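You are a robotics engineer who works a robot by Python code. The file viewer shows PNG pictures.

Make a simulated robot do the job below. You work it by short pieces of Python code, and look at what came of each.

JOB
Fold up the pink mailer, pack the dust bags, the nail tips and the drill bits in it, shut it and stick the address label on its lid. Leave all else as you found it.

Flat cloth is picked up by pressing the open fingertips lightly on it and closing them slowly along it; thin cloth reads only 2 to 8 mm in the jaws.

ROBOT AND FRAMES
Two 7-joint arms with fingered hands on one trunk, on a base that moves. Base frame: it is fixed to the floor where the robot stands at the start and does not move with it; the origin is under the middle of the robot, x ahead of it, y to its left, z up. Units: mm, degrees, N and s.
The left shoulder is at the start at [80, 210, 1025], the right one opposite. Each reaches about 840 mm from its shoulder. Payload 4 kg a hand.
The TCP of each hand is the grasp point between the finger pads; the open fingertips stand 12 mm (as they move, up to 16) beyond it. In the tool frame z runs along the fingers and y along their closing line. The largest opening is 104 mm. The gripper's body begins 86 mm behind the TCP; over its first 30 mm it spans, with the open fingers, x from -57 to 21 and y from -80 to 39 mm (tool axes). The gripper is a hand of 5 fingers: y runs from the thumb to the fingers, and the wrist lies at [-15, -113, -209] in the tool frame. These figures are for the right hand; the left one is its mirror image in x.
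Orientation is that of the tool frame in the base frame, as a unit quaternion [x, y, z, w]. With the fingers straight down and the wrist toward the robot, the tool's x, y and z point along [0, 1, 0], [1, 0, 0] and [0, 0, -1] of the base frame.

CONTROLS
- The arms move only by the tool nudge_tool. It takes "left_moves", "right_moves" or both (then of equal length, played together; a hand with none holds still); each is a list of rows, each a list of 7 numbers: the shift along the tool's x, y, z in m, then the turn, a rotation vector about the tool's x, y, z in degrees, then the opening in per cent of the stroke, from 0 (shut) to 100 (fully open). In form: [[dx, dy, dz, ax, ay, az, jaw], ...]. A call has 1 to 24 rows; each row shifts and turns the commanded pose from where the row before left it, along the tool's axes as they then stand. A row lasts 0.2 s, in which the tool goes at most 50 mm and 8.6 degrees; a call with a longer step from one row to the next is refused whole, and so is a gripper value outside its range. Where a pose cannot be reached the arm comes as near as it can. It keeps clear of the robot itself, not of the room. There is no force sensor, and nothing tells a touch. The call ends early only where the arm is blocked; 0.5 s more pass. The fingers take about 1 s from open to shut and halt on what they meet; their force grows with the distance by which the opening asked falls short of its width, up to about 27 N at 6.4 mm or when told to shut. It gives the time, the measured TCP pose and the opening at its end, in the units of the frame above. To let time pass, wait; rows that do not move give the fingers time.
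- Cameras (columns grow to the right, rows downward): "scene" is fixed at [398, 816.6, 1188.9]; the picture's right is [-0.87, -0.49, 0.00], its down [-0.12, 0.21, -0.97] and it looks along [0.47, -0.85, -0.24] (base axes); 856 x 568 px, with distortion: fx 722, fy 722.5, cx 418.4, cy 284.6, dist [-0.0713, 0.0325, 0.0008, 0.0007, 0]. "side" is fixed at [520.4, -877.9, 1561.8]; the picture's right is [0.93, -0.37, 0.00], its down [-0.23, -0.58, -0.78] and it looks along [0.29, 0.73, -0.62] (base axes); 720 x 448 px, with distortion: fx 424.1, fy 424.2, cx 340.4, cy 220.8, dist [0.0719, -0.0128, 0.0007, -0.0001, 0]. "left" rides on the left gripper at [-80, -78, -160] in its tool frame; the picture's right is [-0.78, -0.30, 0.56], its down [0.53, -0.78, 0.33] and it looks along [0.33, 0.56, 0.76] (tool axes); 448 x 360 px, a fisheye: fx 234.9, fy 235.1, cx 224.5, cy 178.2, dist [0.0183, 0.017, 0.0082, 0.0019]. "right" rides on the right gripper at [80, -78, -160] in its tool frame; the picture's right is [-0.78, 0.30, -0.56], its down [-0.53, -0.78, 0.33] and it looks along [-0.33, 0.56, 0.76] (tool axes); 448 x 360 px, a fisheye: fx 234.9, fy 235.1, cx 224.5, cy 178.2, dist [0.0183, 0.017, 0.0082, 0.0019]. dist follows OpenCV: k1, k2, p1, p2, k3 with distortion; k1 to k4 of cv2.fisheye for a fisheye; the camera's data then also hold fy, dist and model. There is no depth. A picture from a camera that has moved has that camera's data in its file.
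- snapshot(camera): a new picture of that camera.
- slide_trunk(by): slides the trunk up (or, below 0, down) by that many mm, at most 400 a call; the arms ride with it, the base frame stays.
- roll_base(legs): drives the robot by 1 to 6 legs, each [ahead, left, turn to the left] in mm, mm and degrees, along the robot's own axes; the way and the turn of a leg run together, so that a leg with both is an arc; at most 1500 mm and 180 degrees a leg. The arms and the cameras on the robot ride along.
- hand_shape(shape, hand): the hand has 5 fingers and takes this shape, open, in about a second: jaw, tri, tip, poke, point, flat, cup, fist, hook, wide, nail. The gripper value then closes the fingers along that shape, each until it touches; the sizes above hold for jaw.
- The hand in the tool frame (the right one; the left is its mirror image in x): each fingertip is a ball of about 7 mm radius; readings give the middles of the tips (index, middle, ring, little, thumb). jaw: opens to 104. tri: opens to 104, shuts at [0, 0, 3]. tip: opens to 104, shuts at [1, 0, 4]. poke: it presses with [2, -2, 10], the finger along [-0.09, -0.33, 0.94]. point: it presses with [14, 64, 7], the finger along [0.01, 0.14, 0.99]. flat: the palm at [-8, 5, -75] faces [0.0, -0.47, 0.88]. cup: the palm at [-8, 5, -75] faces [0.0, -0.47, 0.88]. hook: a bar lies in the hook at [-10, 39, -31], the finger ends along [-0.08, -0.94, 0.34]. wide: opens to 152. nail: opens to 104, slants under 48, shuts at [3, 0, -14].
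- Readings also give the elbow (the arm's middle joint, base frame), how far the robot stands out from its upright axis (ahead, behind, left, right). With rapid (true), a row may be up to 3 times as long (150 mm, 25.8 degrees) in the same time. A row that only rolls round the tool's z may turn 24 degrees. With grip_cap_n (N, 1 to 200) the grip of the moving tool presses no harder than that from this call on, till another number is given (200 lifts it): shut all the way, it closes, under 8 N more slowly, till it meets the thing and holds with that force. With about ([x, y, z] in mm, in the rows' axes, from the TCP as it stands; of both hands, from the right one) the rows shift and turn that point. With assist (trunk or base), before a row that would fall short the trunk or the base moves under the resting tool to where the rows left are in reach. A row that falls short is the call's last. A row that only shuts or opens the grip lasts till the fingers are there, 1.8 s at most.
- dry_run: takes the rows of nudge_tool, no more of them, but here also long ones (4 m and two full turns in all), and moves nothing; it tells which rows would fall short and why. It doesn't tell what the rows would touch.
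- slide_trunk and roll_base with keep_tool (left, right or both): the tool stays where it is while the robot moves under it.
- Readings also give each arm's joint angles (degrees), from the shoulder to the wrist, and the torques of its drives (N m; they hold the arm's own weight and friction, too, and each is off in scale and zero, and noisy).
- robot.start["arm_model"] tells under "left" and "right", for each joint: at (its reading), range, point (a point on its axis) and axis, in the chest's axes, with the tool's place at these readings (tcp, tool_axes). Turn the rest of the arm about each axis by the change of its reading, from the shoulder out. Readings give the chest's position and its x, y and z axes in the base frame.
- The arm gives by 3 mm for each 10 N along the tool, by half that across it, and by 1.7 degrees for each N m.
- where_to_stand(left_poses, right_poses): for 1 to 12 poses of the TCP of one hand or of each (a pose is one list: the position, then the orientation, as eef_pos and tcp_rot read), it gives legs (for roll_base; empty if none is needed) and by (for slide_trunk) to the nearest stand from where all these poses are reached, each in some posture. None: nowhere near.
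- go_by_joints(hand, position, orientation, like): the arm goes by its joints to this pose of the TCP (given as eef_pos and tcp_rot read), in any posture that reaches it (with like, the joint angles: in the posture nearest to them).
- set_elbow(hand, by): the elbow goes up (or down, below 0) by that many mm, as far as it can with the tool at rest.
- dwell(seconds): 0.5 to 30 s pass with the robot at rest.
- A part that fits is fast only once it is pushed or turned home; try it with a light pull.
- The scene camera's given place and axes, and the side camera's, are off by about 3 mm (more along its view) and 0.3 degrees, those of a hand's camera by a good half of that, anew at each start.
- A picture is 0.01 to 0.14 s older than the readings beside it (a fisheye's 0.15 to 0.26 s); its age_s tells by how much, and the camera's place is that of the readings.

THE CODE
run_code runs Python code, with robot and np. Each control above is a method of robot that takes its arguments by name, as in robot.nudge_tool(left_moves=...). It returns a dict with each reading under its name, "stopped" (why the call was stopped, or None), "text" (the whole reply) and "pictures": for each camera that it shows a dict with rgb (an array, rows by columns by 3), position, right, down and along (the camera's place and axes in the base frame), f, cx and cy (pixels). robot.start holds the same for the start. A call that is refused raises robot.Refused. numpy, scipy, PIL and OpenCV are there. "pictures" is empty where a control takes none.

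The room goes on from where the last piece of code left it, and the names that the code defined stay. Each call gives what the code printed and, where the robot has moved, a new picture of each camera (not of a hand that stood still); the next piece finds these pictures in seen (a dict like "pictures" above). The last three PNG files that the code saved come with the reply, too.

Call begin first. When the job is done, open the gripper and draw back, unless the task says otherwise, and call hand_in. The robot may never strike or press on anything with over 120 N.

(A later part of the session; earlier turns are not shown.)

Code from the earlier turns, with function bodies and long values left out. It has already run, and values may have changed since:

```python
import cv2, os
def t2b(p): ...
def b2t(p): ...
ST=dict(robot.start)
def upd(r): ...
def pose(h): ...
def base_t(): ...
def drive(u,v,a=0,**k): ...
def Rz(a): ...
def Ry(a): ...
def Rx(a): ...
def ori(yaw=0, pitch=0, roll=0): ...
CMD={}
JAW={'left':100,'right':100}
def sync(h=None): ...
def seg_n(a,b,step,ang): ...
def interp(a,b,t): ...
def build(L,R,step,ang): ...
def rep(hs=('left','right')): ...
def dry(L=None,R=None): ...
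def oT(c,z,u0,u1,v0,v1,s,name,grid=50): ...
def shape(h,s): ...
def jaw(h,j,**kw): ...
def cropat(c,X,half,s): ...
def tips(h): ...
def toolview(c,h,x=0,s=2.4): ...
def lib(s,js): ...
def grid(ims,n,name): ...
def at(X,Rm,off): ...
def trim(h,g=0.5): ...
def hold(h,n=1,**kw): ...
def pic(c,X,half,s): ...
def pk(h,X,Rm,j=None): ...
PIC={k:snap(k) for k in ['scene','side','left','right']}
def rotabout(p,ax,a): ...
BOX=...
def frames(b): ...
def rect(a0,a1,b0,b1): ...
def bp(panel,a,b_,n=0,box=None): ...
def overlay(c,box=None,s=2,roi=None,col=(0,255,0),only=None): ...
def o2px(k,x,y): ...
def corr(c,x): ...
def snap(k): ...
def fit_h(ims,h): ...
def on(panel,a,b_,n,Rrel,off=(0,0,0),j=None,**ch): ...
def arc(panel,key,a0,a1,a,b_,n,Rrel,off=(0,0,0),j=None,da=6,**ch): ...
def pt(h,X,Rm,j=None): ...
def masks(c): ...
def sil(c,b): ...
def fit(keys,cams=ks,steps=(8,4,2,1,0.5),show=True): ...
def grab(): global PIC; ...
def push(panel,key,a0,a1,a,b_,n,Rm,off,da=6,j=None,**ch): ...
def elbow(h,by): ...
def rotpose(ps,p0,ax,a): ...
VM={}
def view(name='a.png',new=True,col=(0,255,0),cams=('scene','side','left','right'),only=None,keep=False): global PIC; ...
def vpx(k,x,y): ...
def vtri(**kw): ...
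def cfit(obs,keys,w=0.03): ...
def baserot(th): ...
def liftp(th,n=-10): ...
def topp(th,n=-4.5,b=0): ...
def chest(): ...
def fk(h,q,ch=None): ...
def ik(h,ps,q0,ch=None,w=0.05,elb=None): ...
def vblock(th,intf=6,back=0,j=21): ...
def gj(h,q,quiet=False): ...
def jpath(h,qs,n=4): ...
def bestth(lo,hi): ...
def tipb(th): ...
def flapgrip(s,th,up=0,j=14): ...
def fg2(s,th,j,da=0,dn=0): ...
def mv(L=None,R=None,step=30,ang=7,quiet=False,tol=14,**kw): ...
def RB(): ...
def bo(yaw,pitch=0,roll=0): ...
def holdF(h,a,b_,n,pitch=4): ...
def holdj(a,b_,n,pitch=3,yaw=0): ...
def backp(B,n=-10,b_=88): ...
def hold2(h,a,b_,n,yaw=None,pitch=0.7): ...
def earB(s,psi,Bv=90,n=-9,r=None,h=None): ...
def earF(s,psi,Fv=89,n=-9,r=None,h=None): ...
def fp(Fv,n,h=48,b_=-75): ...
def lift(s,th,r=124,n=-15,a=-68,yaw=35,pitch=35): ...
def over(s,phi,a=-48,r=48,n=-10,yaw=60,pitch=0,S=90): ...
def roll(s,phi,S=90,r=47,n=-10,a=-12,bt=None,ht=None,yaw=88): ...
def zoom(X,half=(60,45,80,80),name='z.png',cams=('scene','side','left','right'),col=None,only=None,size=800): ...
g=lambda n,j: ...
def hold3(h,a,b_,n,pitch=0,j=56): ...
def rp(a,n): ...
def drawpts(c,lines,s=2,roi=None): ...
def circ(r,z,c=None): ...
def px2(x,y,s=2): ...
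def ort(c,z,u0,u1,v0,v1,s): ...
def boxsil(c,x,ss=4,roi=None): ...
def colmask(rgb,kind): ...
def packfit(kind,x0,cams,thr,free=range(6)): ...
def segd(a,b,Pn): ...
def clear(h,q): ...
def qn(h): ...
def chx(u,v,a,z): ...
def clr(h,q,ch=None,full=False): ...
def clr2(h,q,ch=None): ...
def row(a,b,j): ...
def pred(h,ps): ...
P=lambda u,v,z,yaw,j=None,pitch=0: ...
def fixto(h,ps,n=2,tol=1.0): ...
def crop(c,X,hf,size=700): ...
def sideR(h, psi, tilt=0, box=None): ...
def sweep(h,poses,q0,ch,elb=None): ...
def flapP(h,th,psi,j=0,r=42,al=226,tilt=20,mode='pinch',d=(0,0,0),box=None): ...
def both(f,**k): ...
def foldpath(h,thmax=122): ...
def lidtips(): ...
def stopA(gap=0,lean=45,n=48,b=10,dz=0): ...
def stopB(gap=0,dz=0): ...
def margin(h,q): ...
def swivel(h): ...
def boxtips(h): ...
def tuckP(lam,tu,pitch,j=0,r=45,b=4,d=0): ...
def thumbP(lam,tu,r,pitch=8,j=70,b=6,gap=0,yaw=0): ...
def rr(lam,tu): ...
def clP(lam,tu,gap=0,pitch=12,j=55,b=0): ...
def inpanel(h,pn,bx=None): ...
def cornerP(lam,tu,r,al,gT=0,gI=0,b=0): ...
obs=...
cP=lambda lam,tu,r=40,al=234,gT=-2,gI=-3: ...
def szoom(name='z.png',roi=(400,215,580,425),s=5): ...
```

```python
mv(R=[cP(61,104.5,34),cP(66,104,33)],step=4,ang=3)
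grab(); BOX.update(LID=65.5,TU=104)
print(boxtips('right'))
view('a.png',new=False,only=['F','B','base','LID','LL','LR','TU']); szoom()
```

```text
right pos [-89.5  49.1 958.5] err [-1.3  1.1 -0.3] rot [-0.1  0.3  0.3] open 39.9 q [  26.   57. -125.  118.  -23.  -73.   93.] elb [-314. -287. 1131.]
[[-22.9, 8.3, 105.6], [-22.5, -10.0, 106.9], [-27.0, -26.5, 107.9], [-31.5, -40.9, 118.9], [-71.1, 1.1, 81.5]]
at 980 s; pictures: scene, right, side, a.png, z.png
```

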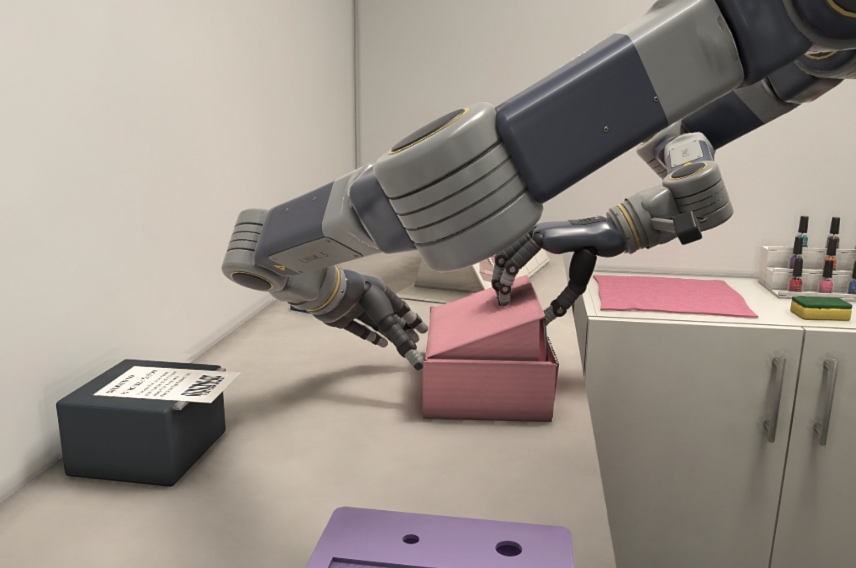

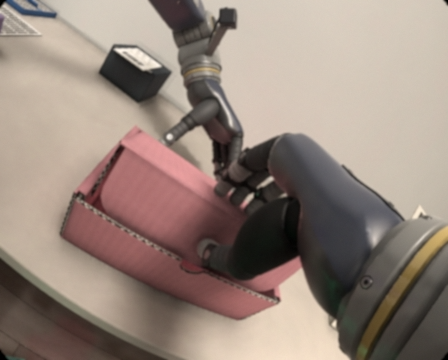

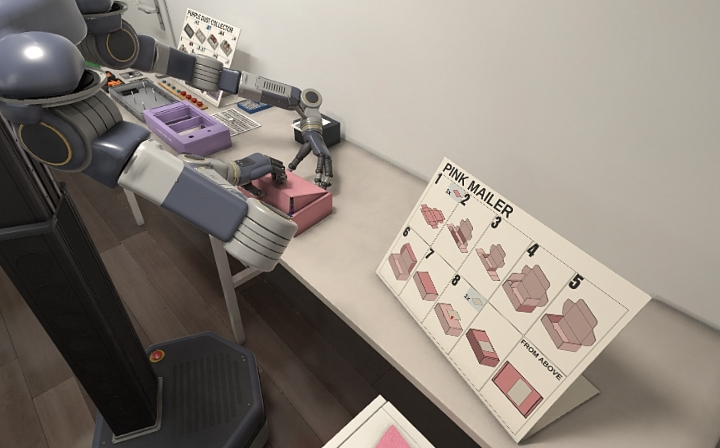

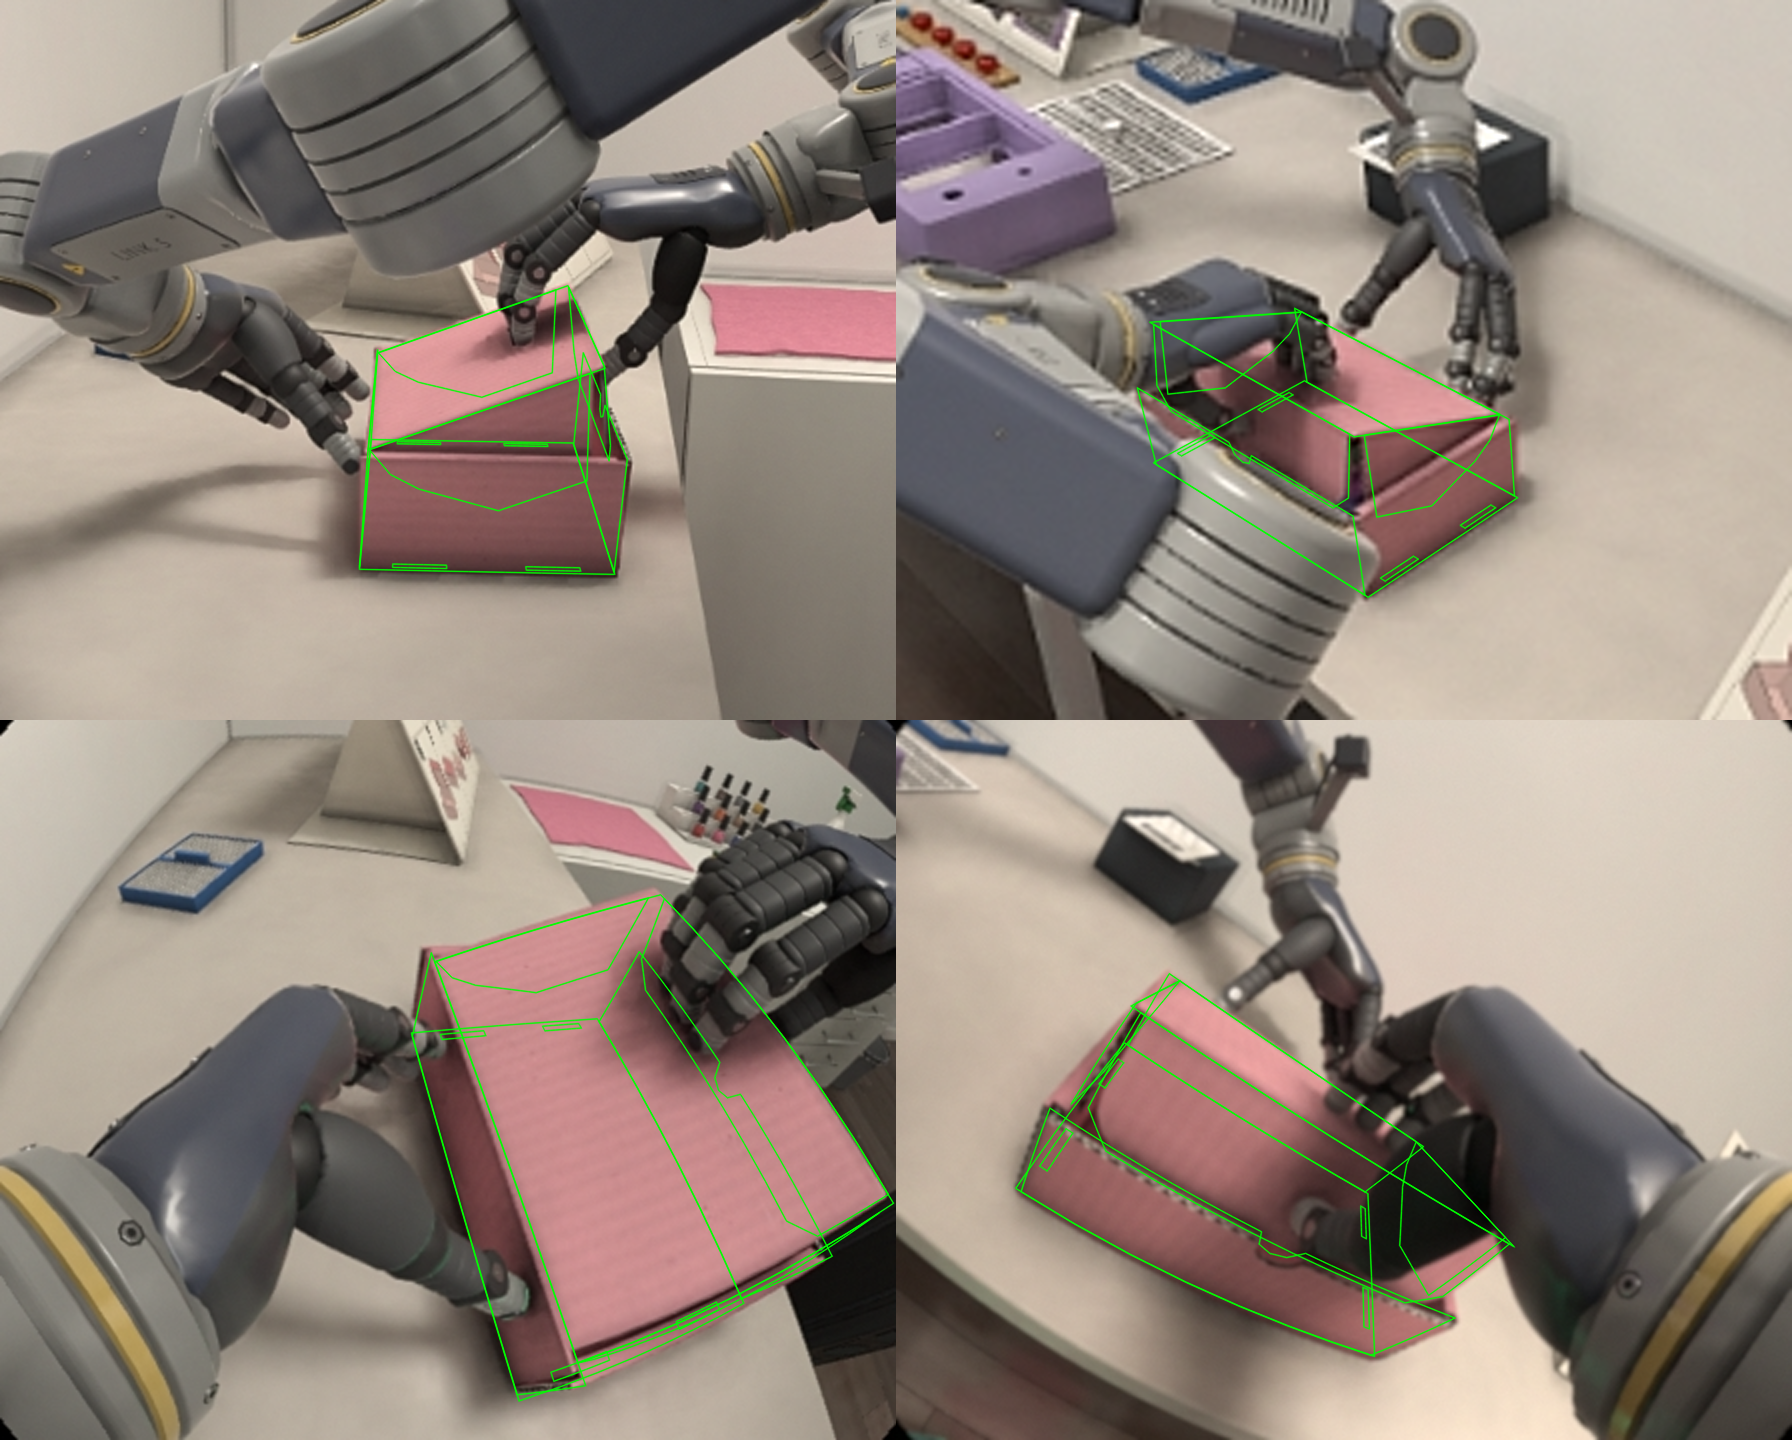

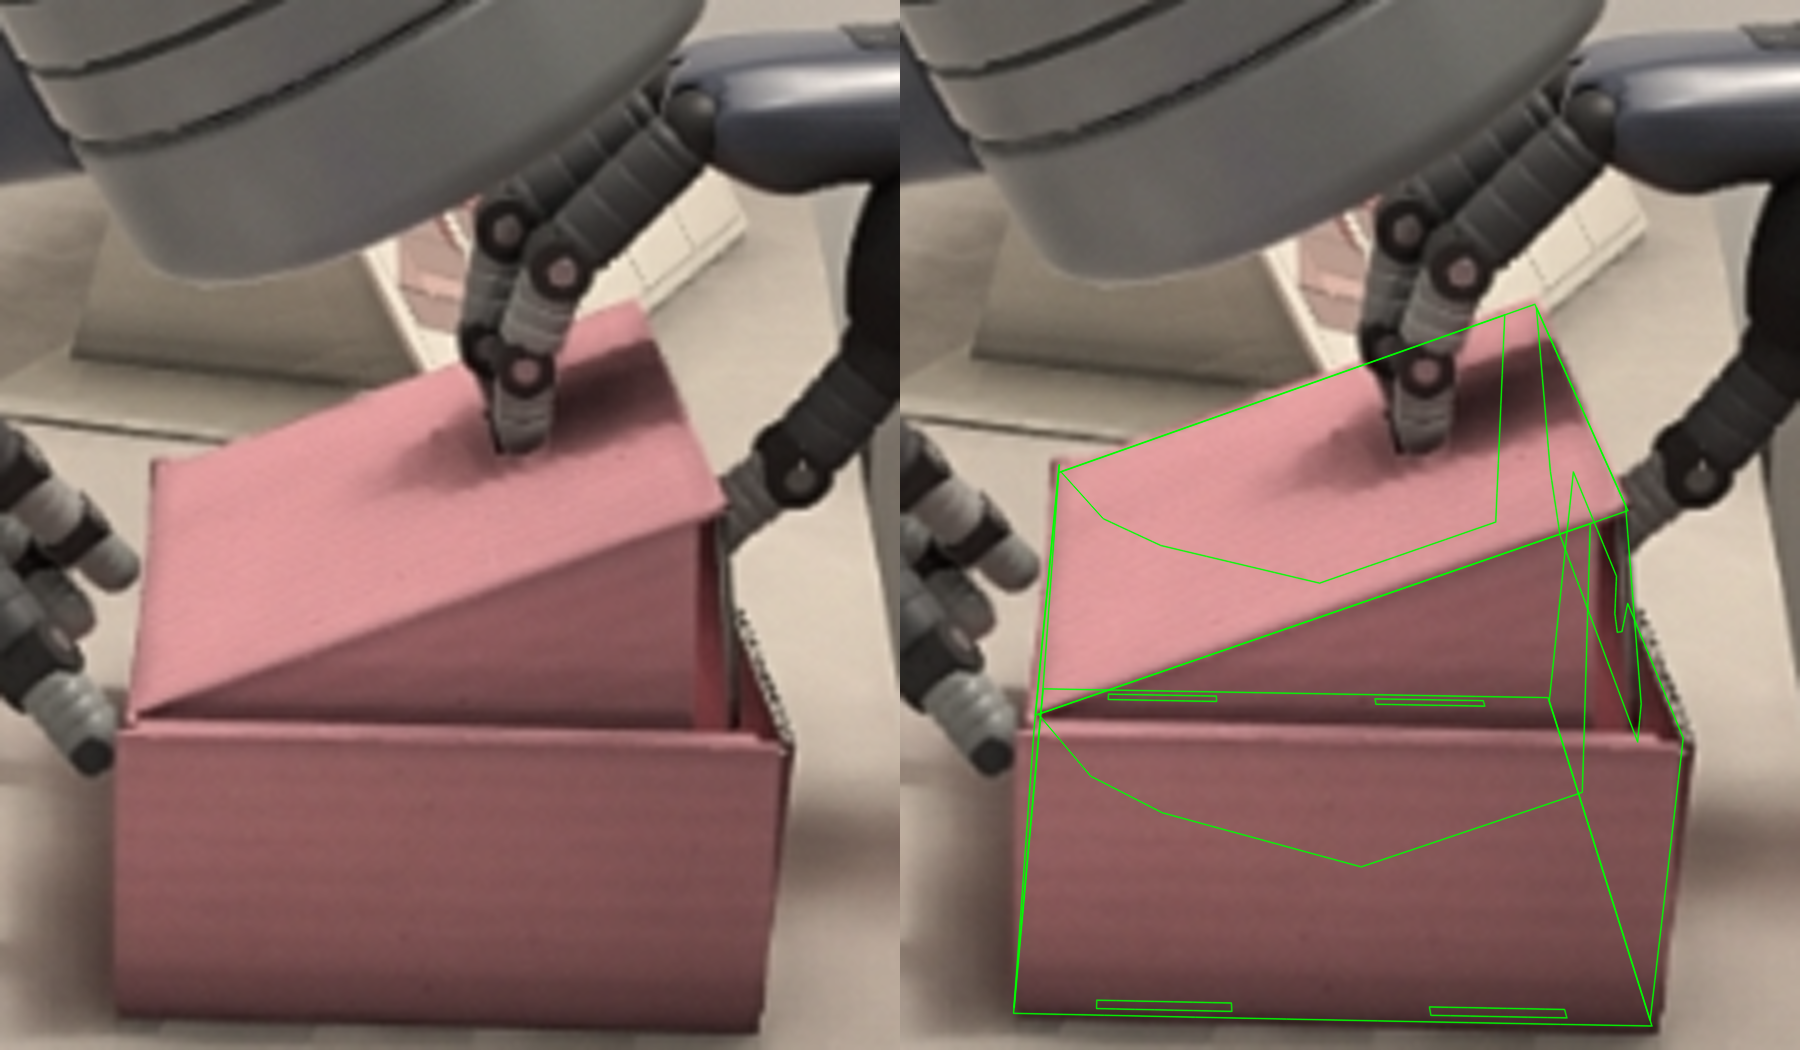

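```python
def fingerP(lam,al=234,pitch=12,j=75,g=-3,b=6):
    bx=dict(BOX,LID=lam); Rm=bo(0,pitch)
    return (at(bp('LID',al,b,-8.35-g,bx),Rm,[6,7.3+0.52*j,4]),Rm,j)
print(np.degrees(np.arcsin(CMD['right'][1][2,1])),JAW['right'])
mv(R=[fingerP(67,pitch=24,j=47),fingerP(68,pitch=21,j=55),fingerP(69,pitch=18,j=63),fingerP(70,pitch=15,j=70)],step=4,ang=2)
mv(R=[fingerP(l,pitch=14,j=70) for l in(75,80,85)],step=4,ang=3)
grab(); BOX.update(LID=84.5,TU=92)
print(boxtips('right'))
view('a.png',new=False,only=['F','B','base','LID']); szoom()
```

```text
27.788735248423656 36.412611511190384
right pos [-108.2   45.6  955.2] err [ 0.5 -0.2  1.5] rot [-0.3 -0.1  0.2] open 73.4 q [  24.   60. -118.  120.   -2.  -75.   84.] elb [-302. -285. 1142.]
right pos [-115.3   45.6  928.9] err [-1.1  0.5 -0.6] rot [-0.1 -0.  -0. ] open 72.6 q [  24.   58. -122.  118.   -5.  -73.   87.] elb [-306. -285. 1137.]
[[-32.6, 7.1, 73.2], [-33.0, -10.8, 73.0], [-33.2, -27.4, 76.9], [-34.9, -41.2, 89.7], [-117.0, 0.8, 53.1]]
at 984 s; pictures: scene, right, side, a.png, z.png
```

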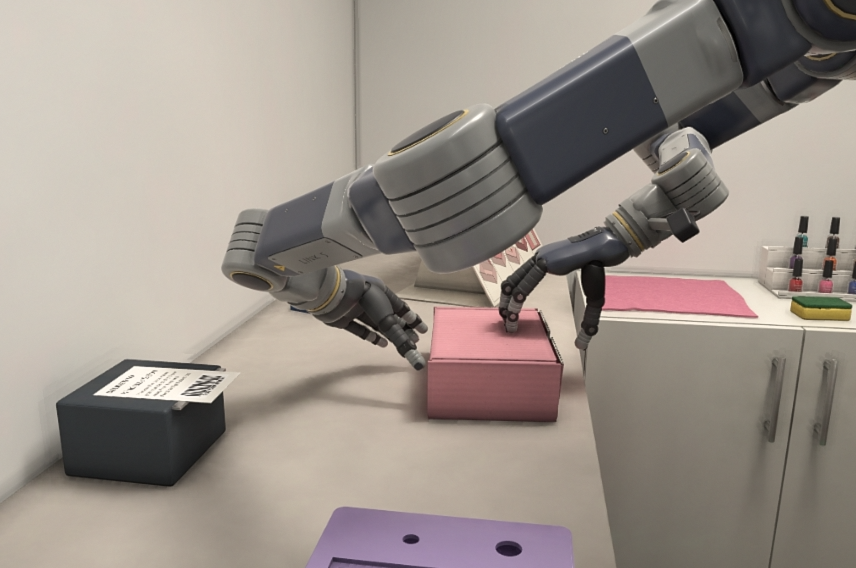

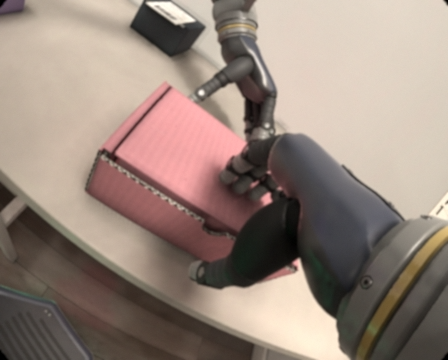

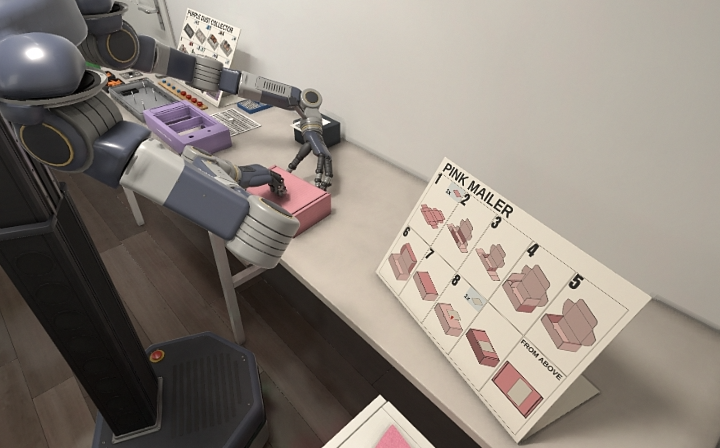

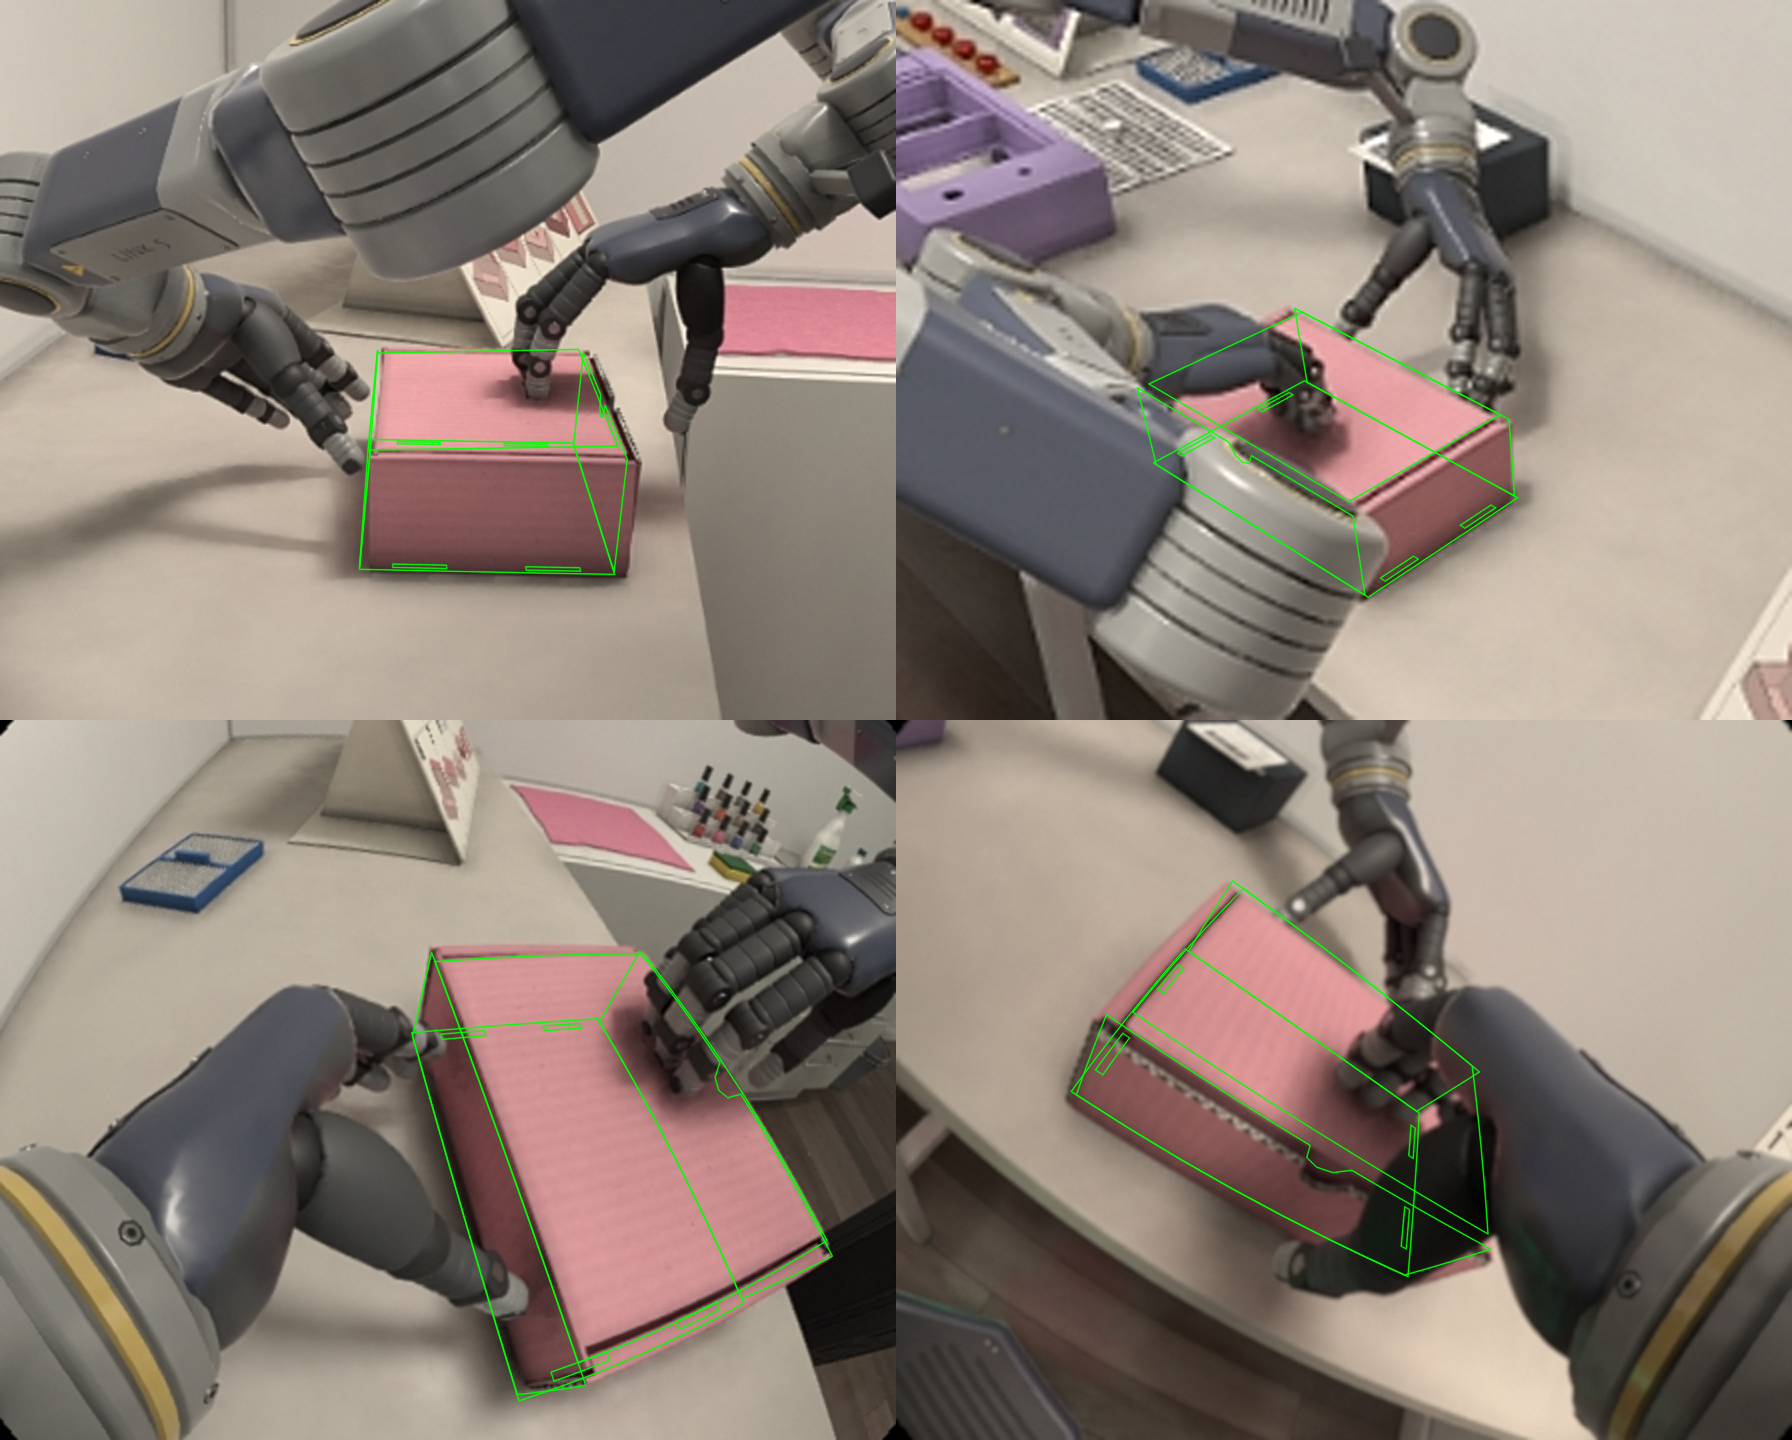

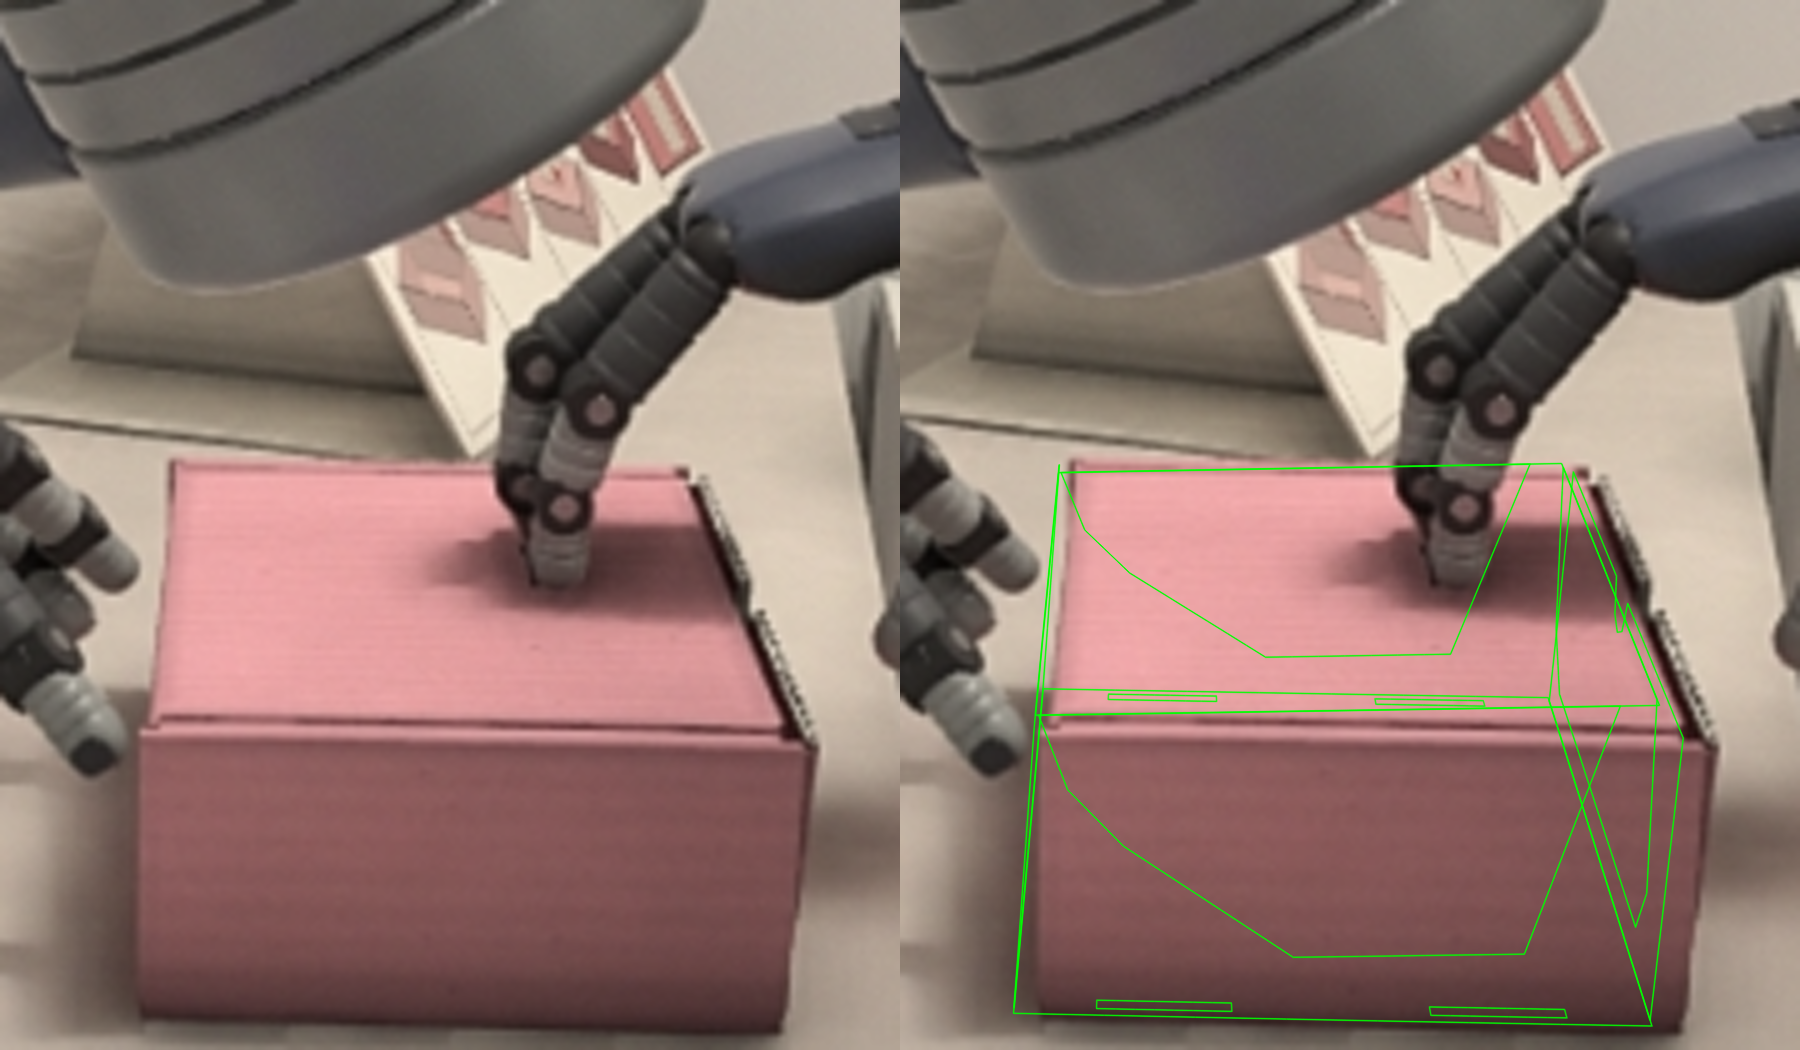

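```python
p0,R0,j0=fingerP(85,pitch=14,j=70)
mv(R=(p0+[0,0,-5],R0,j0),step=1.5)
print(boxtips('right'),ST['right_joint torques'])
upd(robot.dwell(seconds=5))
grab(); szoom('z0.png')
mv(R=[(p0+[0,0,6],R0,j0)],step=2)
mv(R=[(p0+[0,0,50],R0,j0)],step=10)
upd(robot.dwell(seconds=2))
grab(); BOX.update(u=-44.5,LID=86.5)
view('a.png',new=False,col=None); szoom()
```

```text
right pos [-115.5   45.2  924.8] err [-1.3  0.1  0.3] rot [-0.2 -0.2  0.1] open 72.6 q [  25.   58. -122.  117.   -6.  -72.   87.] elb [-310. -283. 1135.]
[[-32.9, 6.9, 69.3], [-33.1, -11.0, 69.0], [-33.4, -27.6, 72.9], [-35.0, -41.4, 85.7], [-117.1, 0.3, 48.9]] [0.88, 5.9, 1.61, 2.45, -0.14, -0.48, 0.08]
right pos [-114.7   45.5  935. ] err [-0.4  0.3 -0.5] rot [-0.1  0.2 -0.1] open 72.9 q [  24.   59. -121.  118.   -4.  -74.   87.] elb [-304. -286. 1142.]
right pos [-115.7   44.7  977.9] err [-1.5 -0.5 -1.6] rot [-0.2  0.3  0. ] open 72.9 q [  22.   62. -114.  124.    4.  -79.   83.] elb [-294. -287. 1153.]
at 996 s; pictures: scene, right, side, z0.png, a.png, z.png
```

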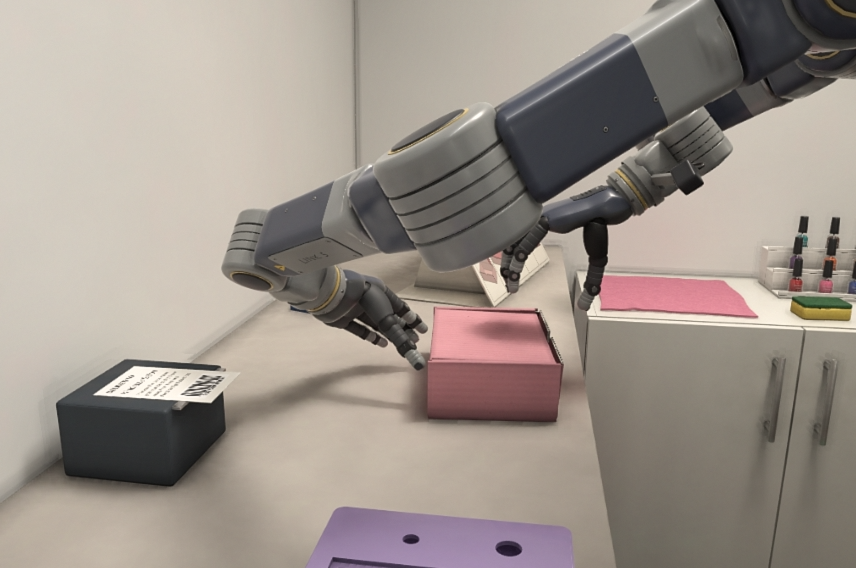

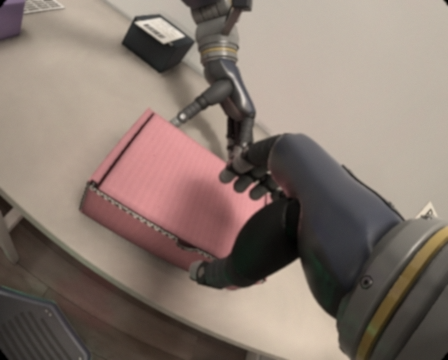

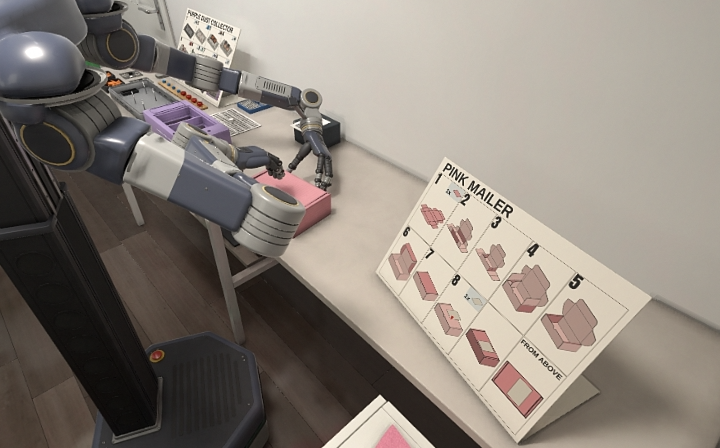

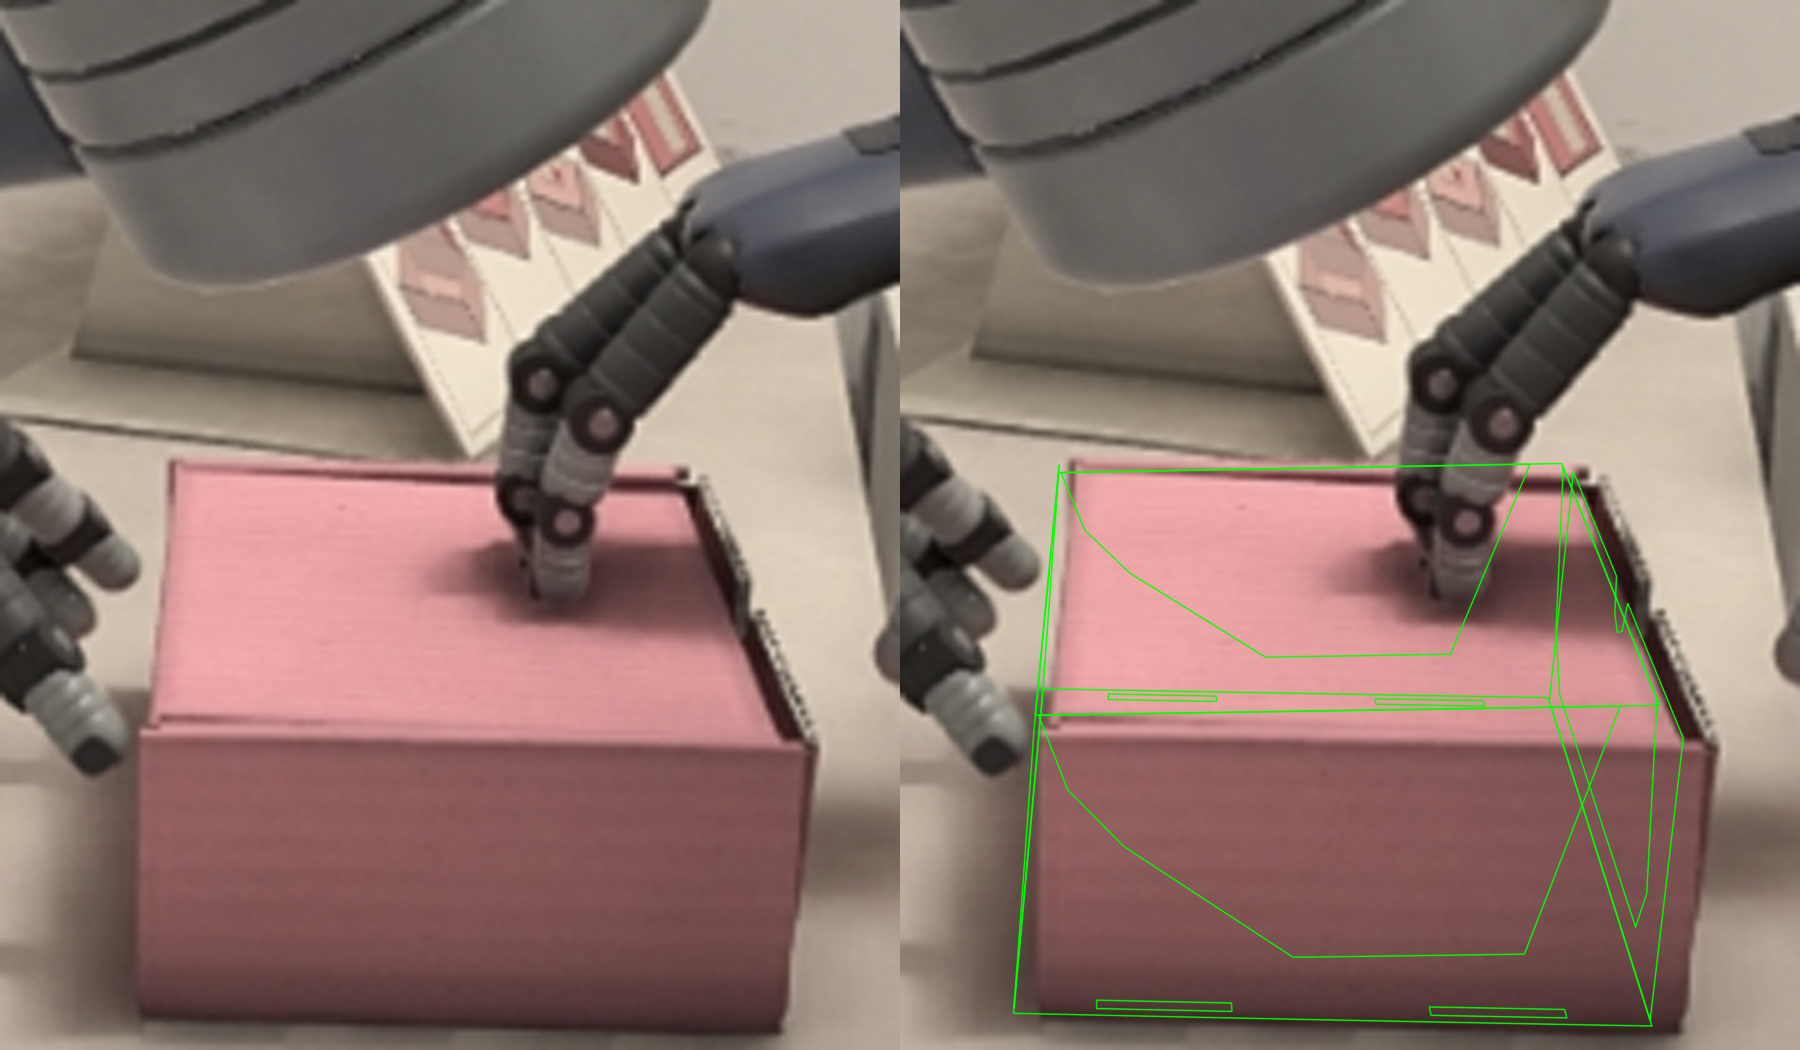

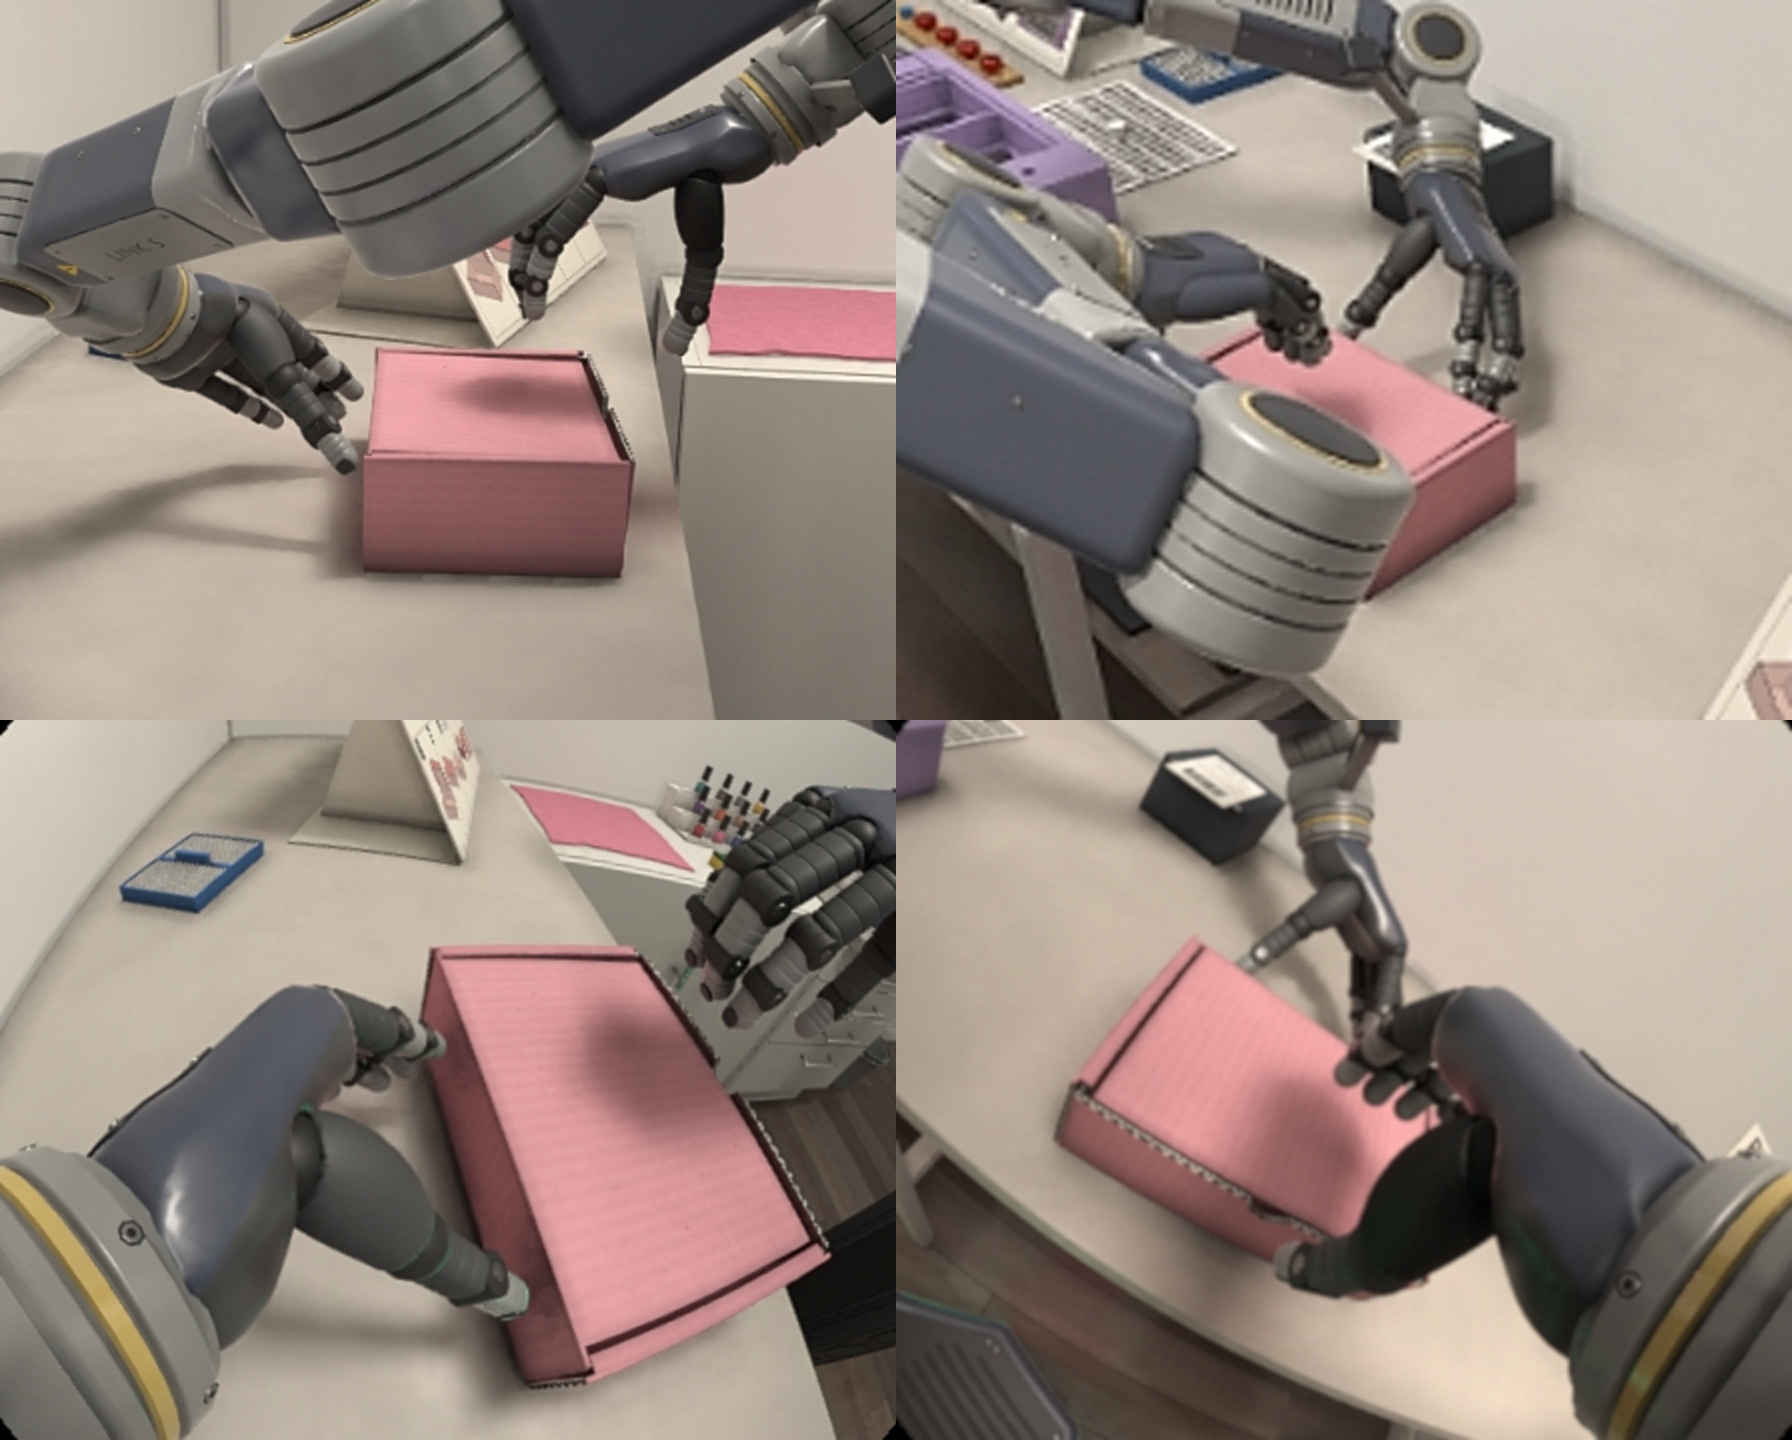

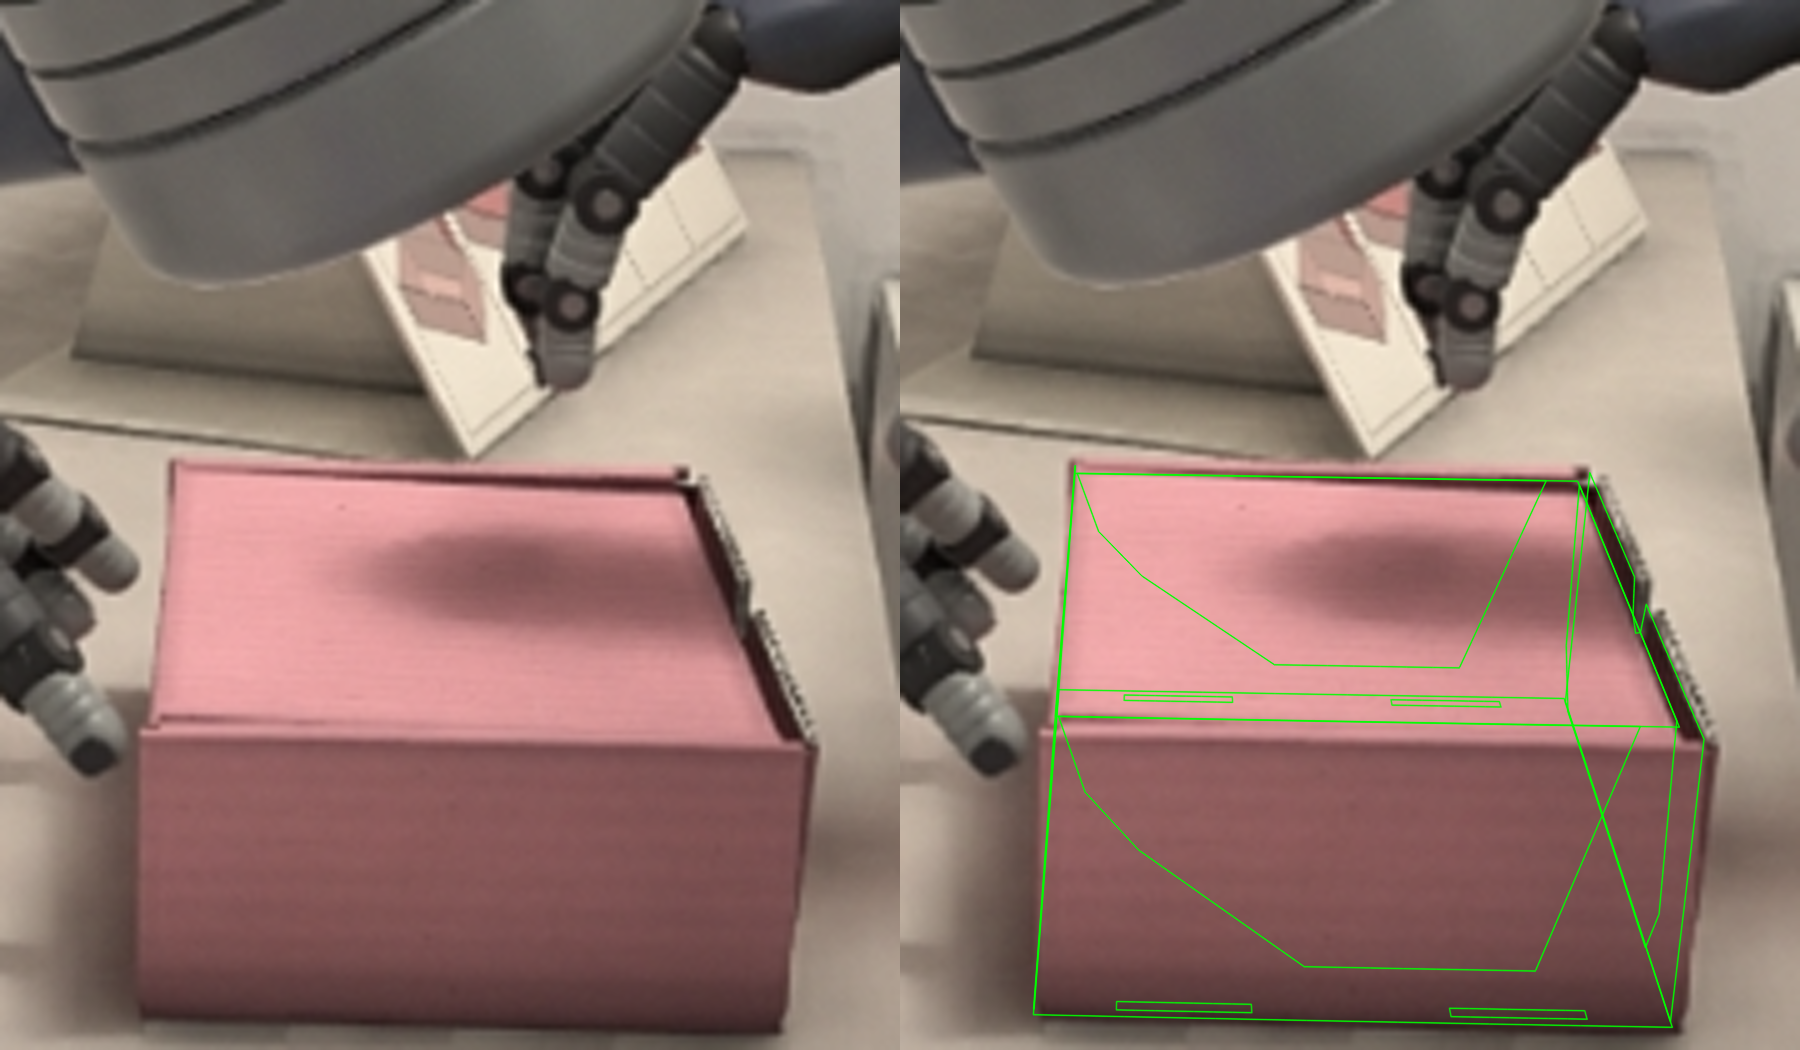

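```python
Lp=[stopA(15,n=50),stopA(25,dz=60),(np.array([80,170,1030.]),ori(-70,0,-20),60),P(110,260,1020,-30,60,15)]
dry(L=Lp)
mv(R=P(-130,-120,1080,15,60,10),step=25)
mv(L=Lp,step=25,ang=6)
grab()
zoom([245,297,936],half=(100,40,70,60),col=None)
```

```text
every row is in reach
left fingertips at the last pose, as now bent (base frame): [[855.0, 281.0, 1033.0], [858.0, 298.0, 1032.0], [861.0, 314.0, 1036.0], [856.0, 331.0, 1054.0], [744.0, 307.0, 1003.0]]
right pos [-129.4 -120.2 1080.1] err [ 0.6 -0.2  0.1] rot [ 0.1 -0.   0. ] open 63.1 q [ 66.  96. -98. 130.  61. -39.  40.] elb [-488. -373. 1319.]
left pos [ 111.3  259.8 1020.6] err [ 1.3 -0.2  0.6] rot [ 0.1  0.  -0.2] open 62.7 q [  97.   73. -101.  116.   49.  -39.   26.] elb [-220.  582. 1201.]
at 1003 s; pictures: scene, right, left, side, z.png
```

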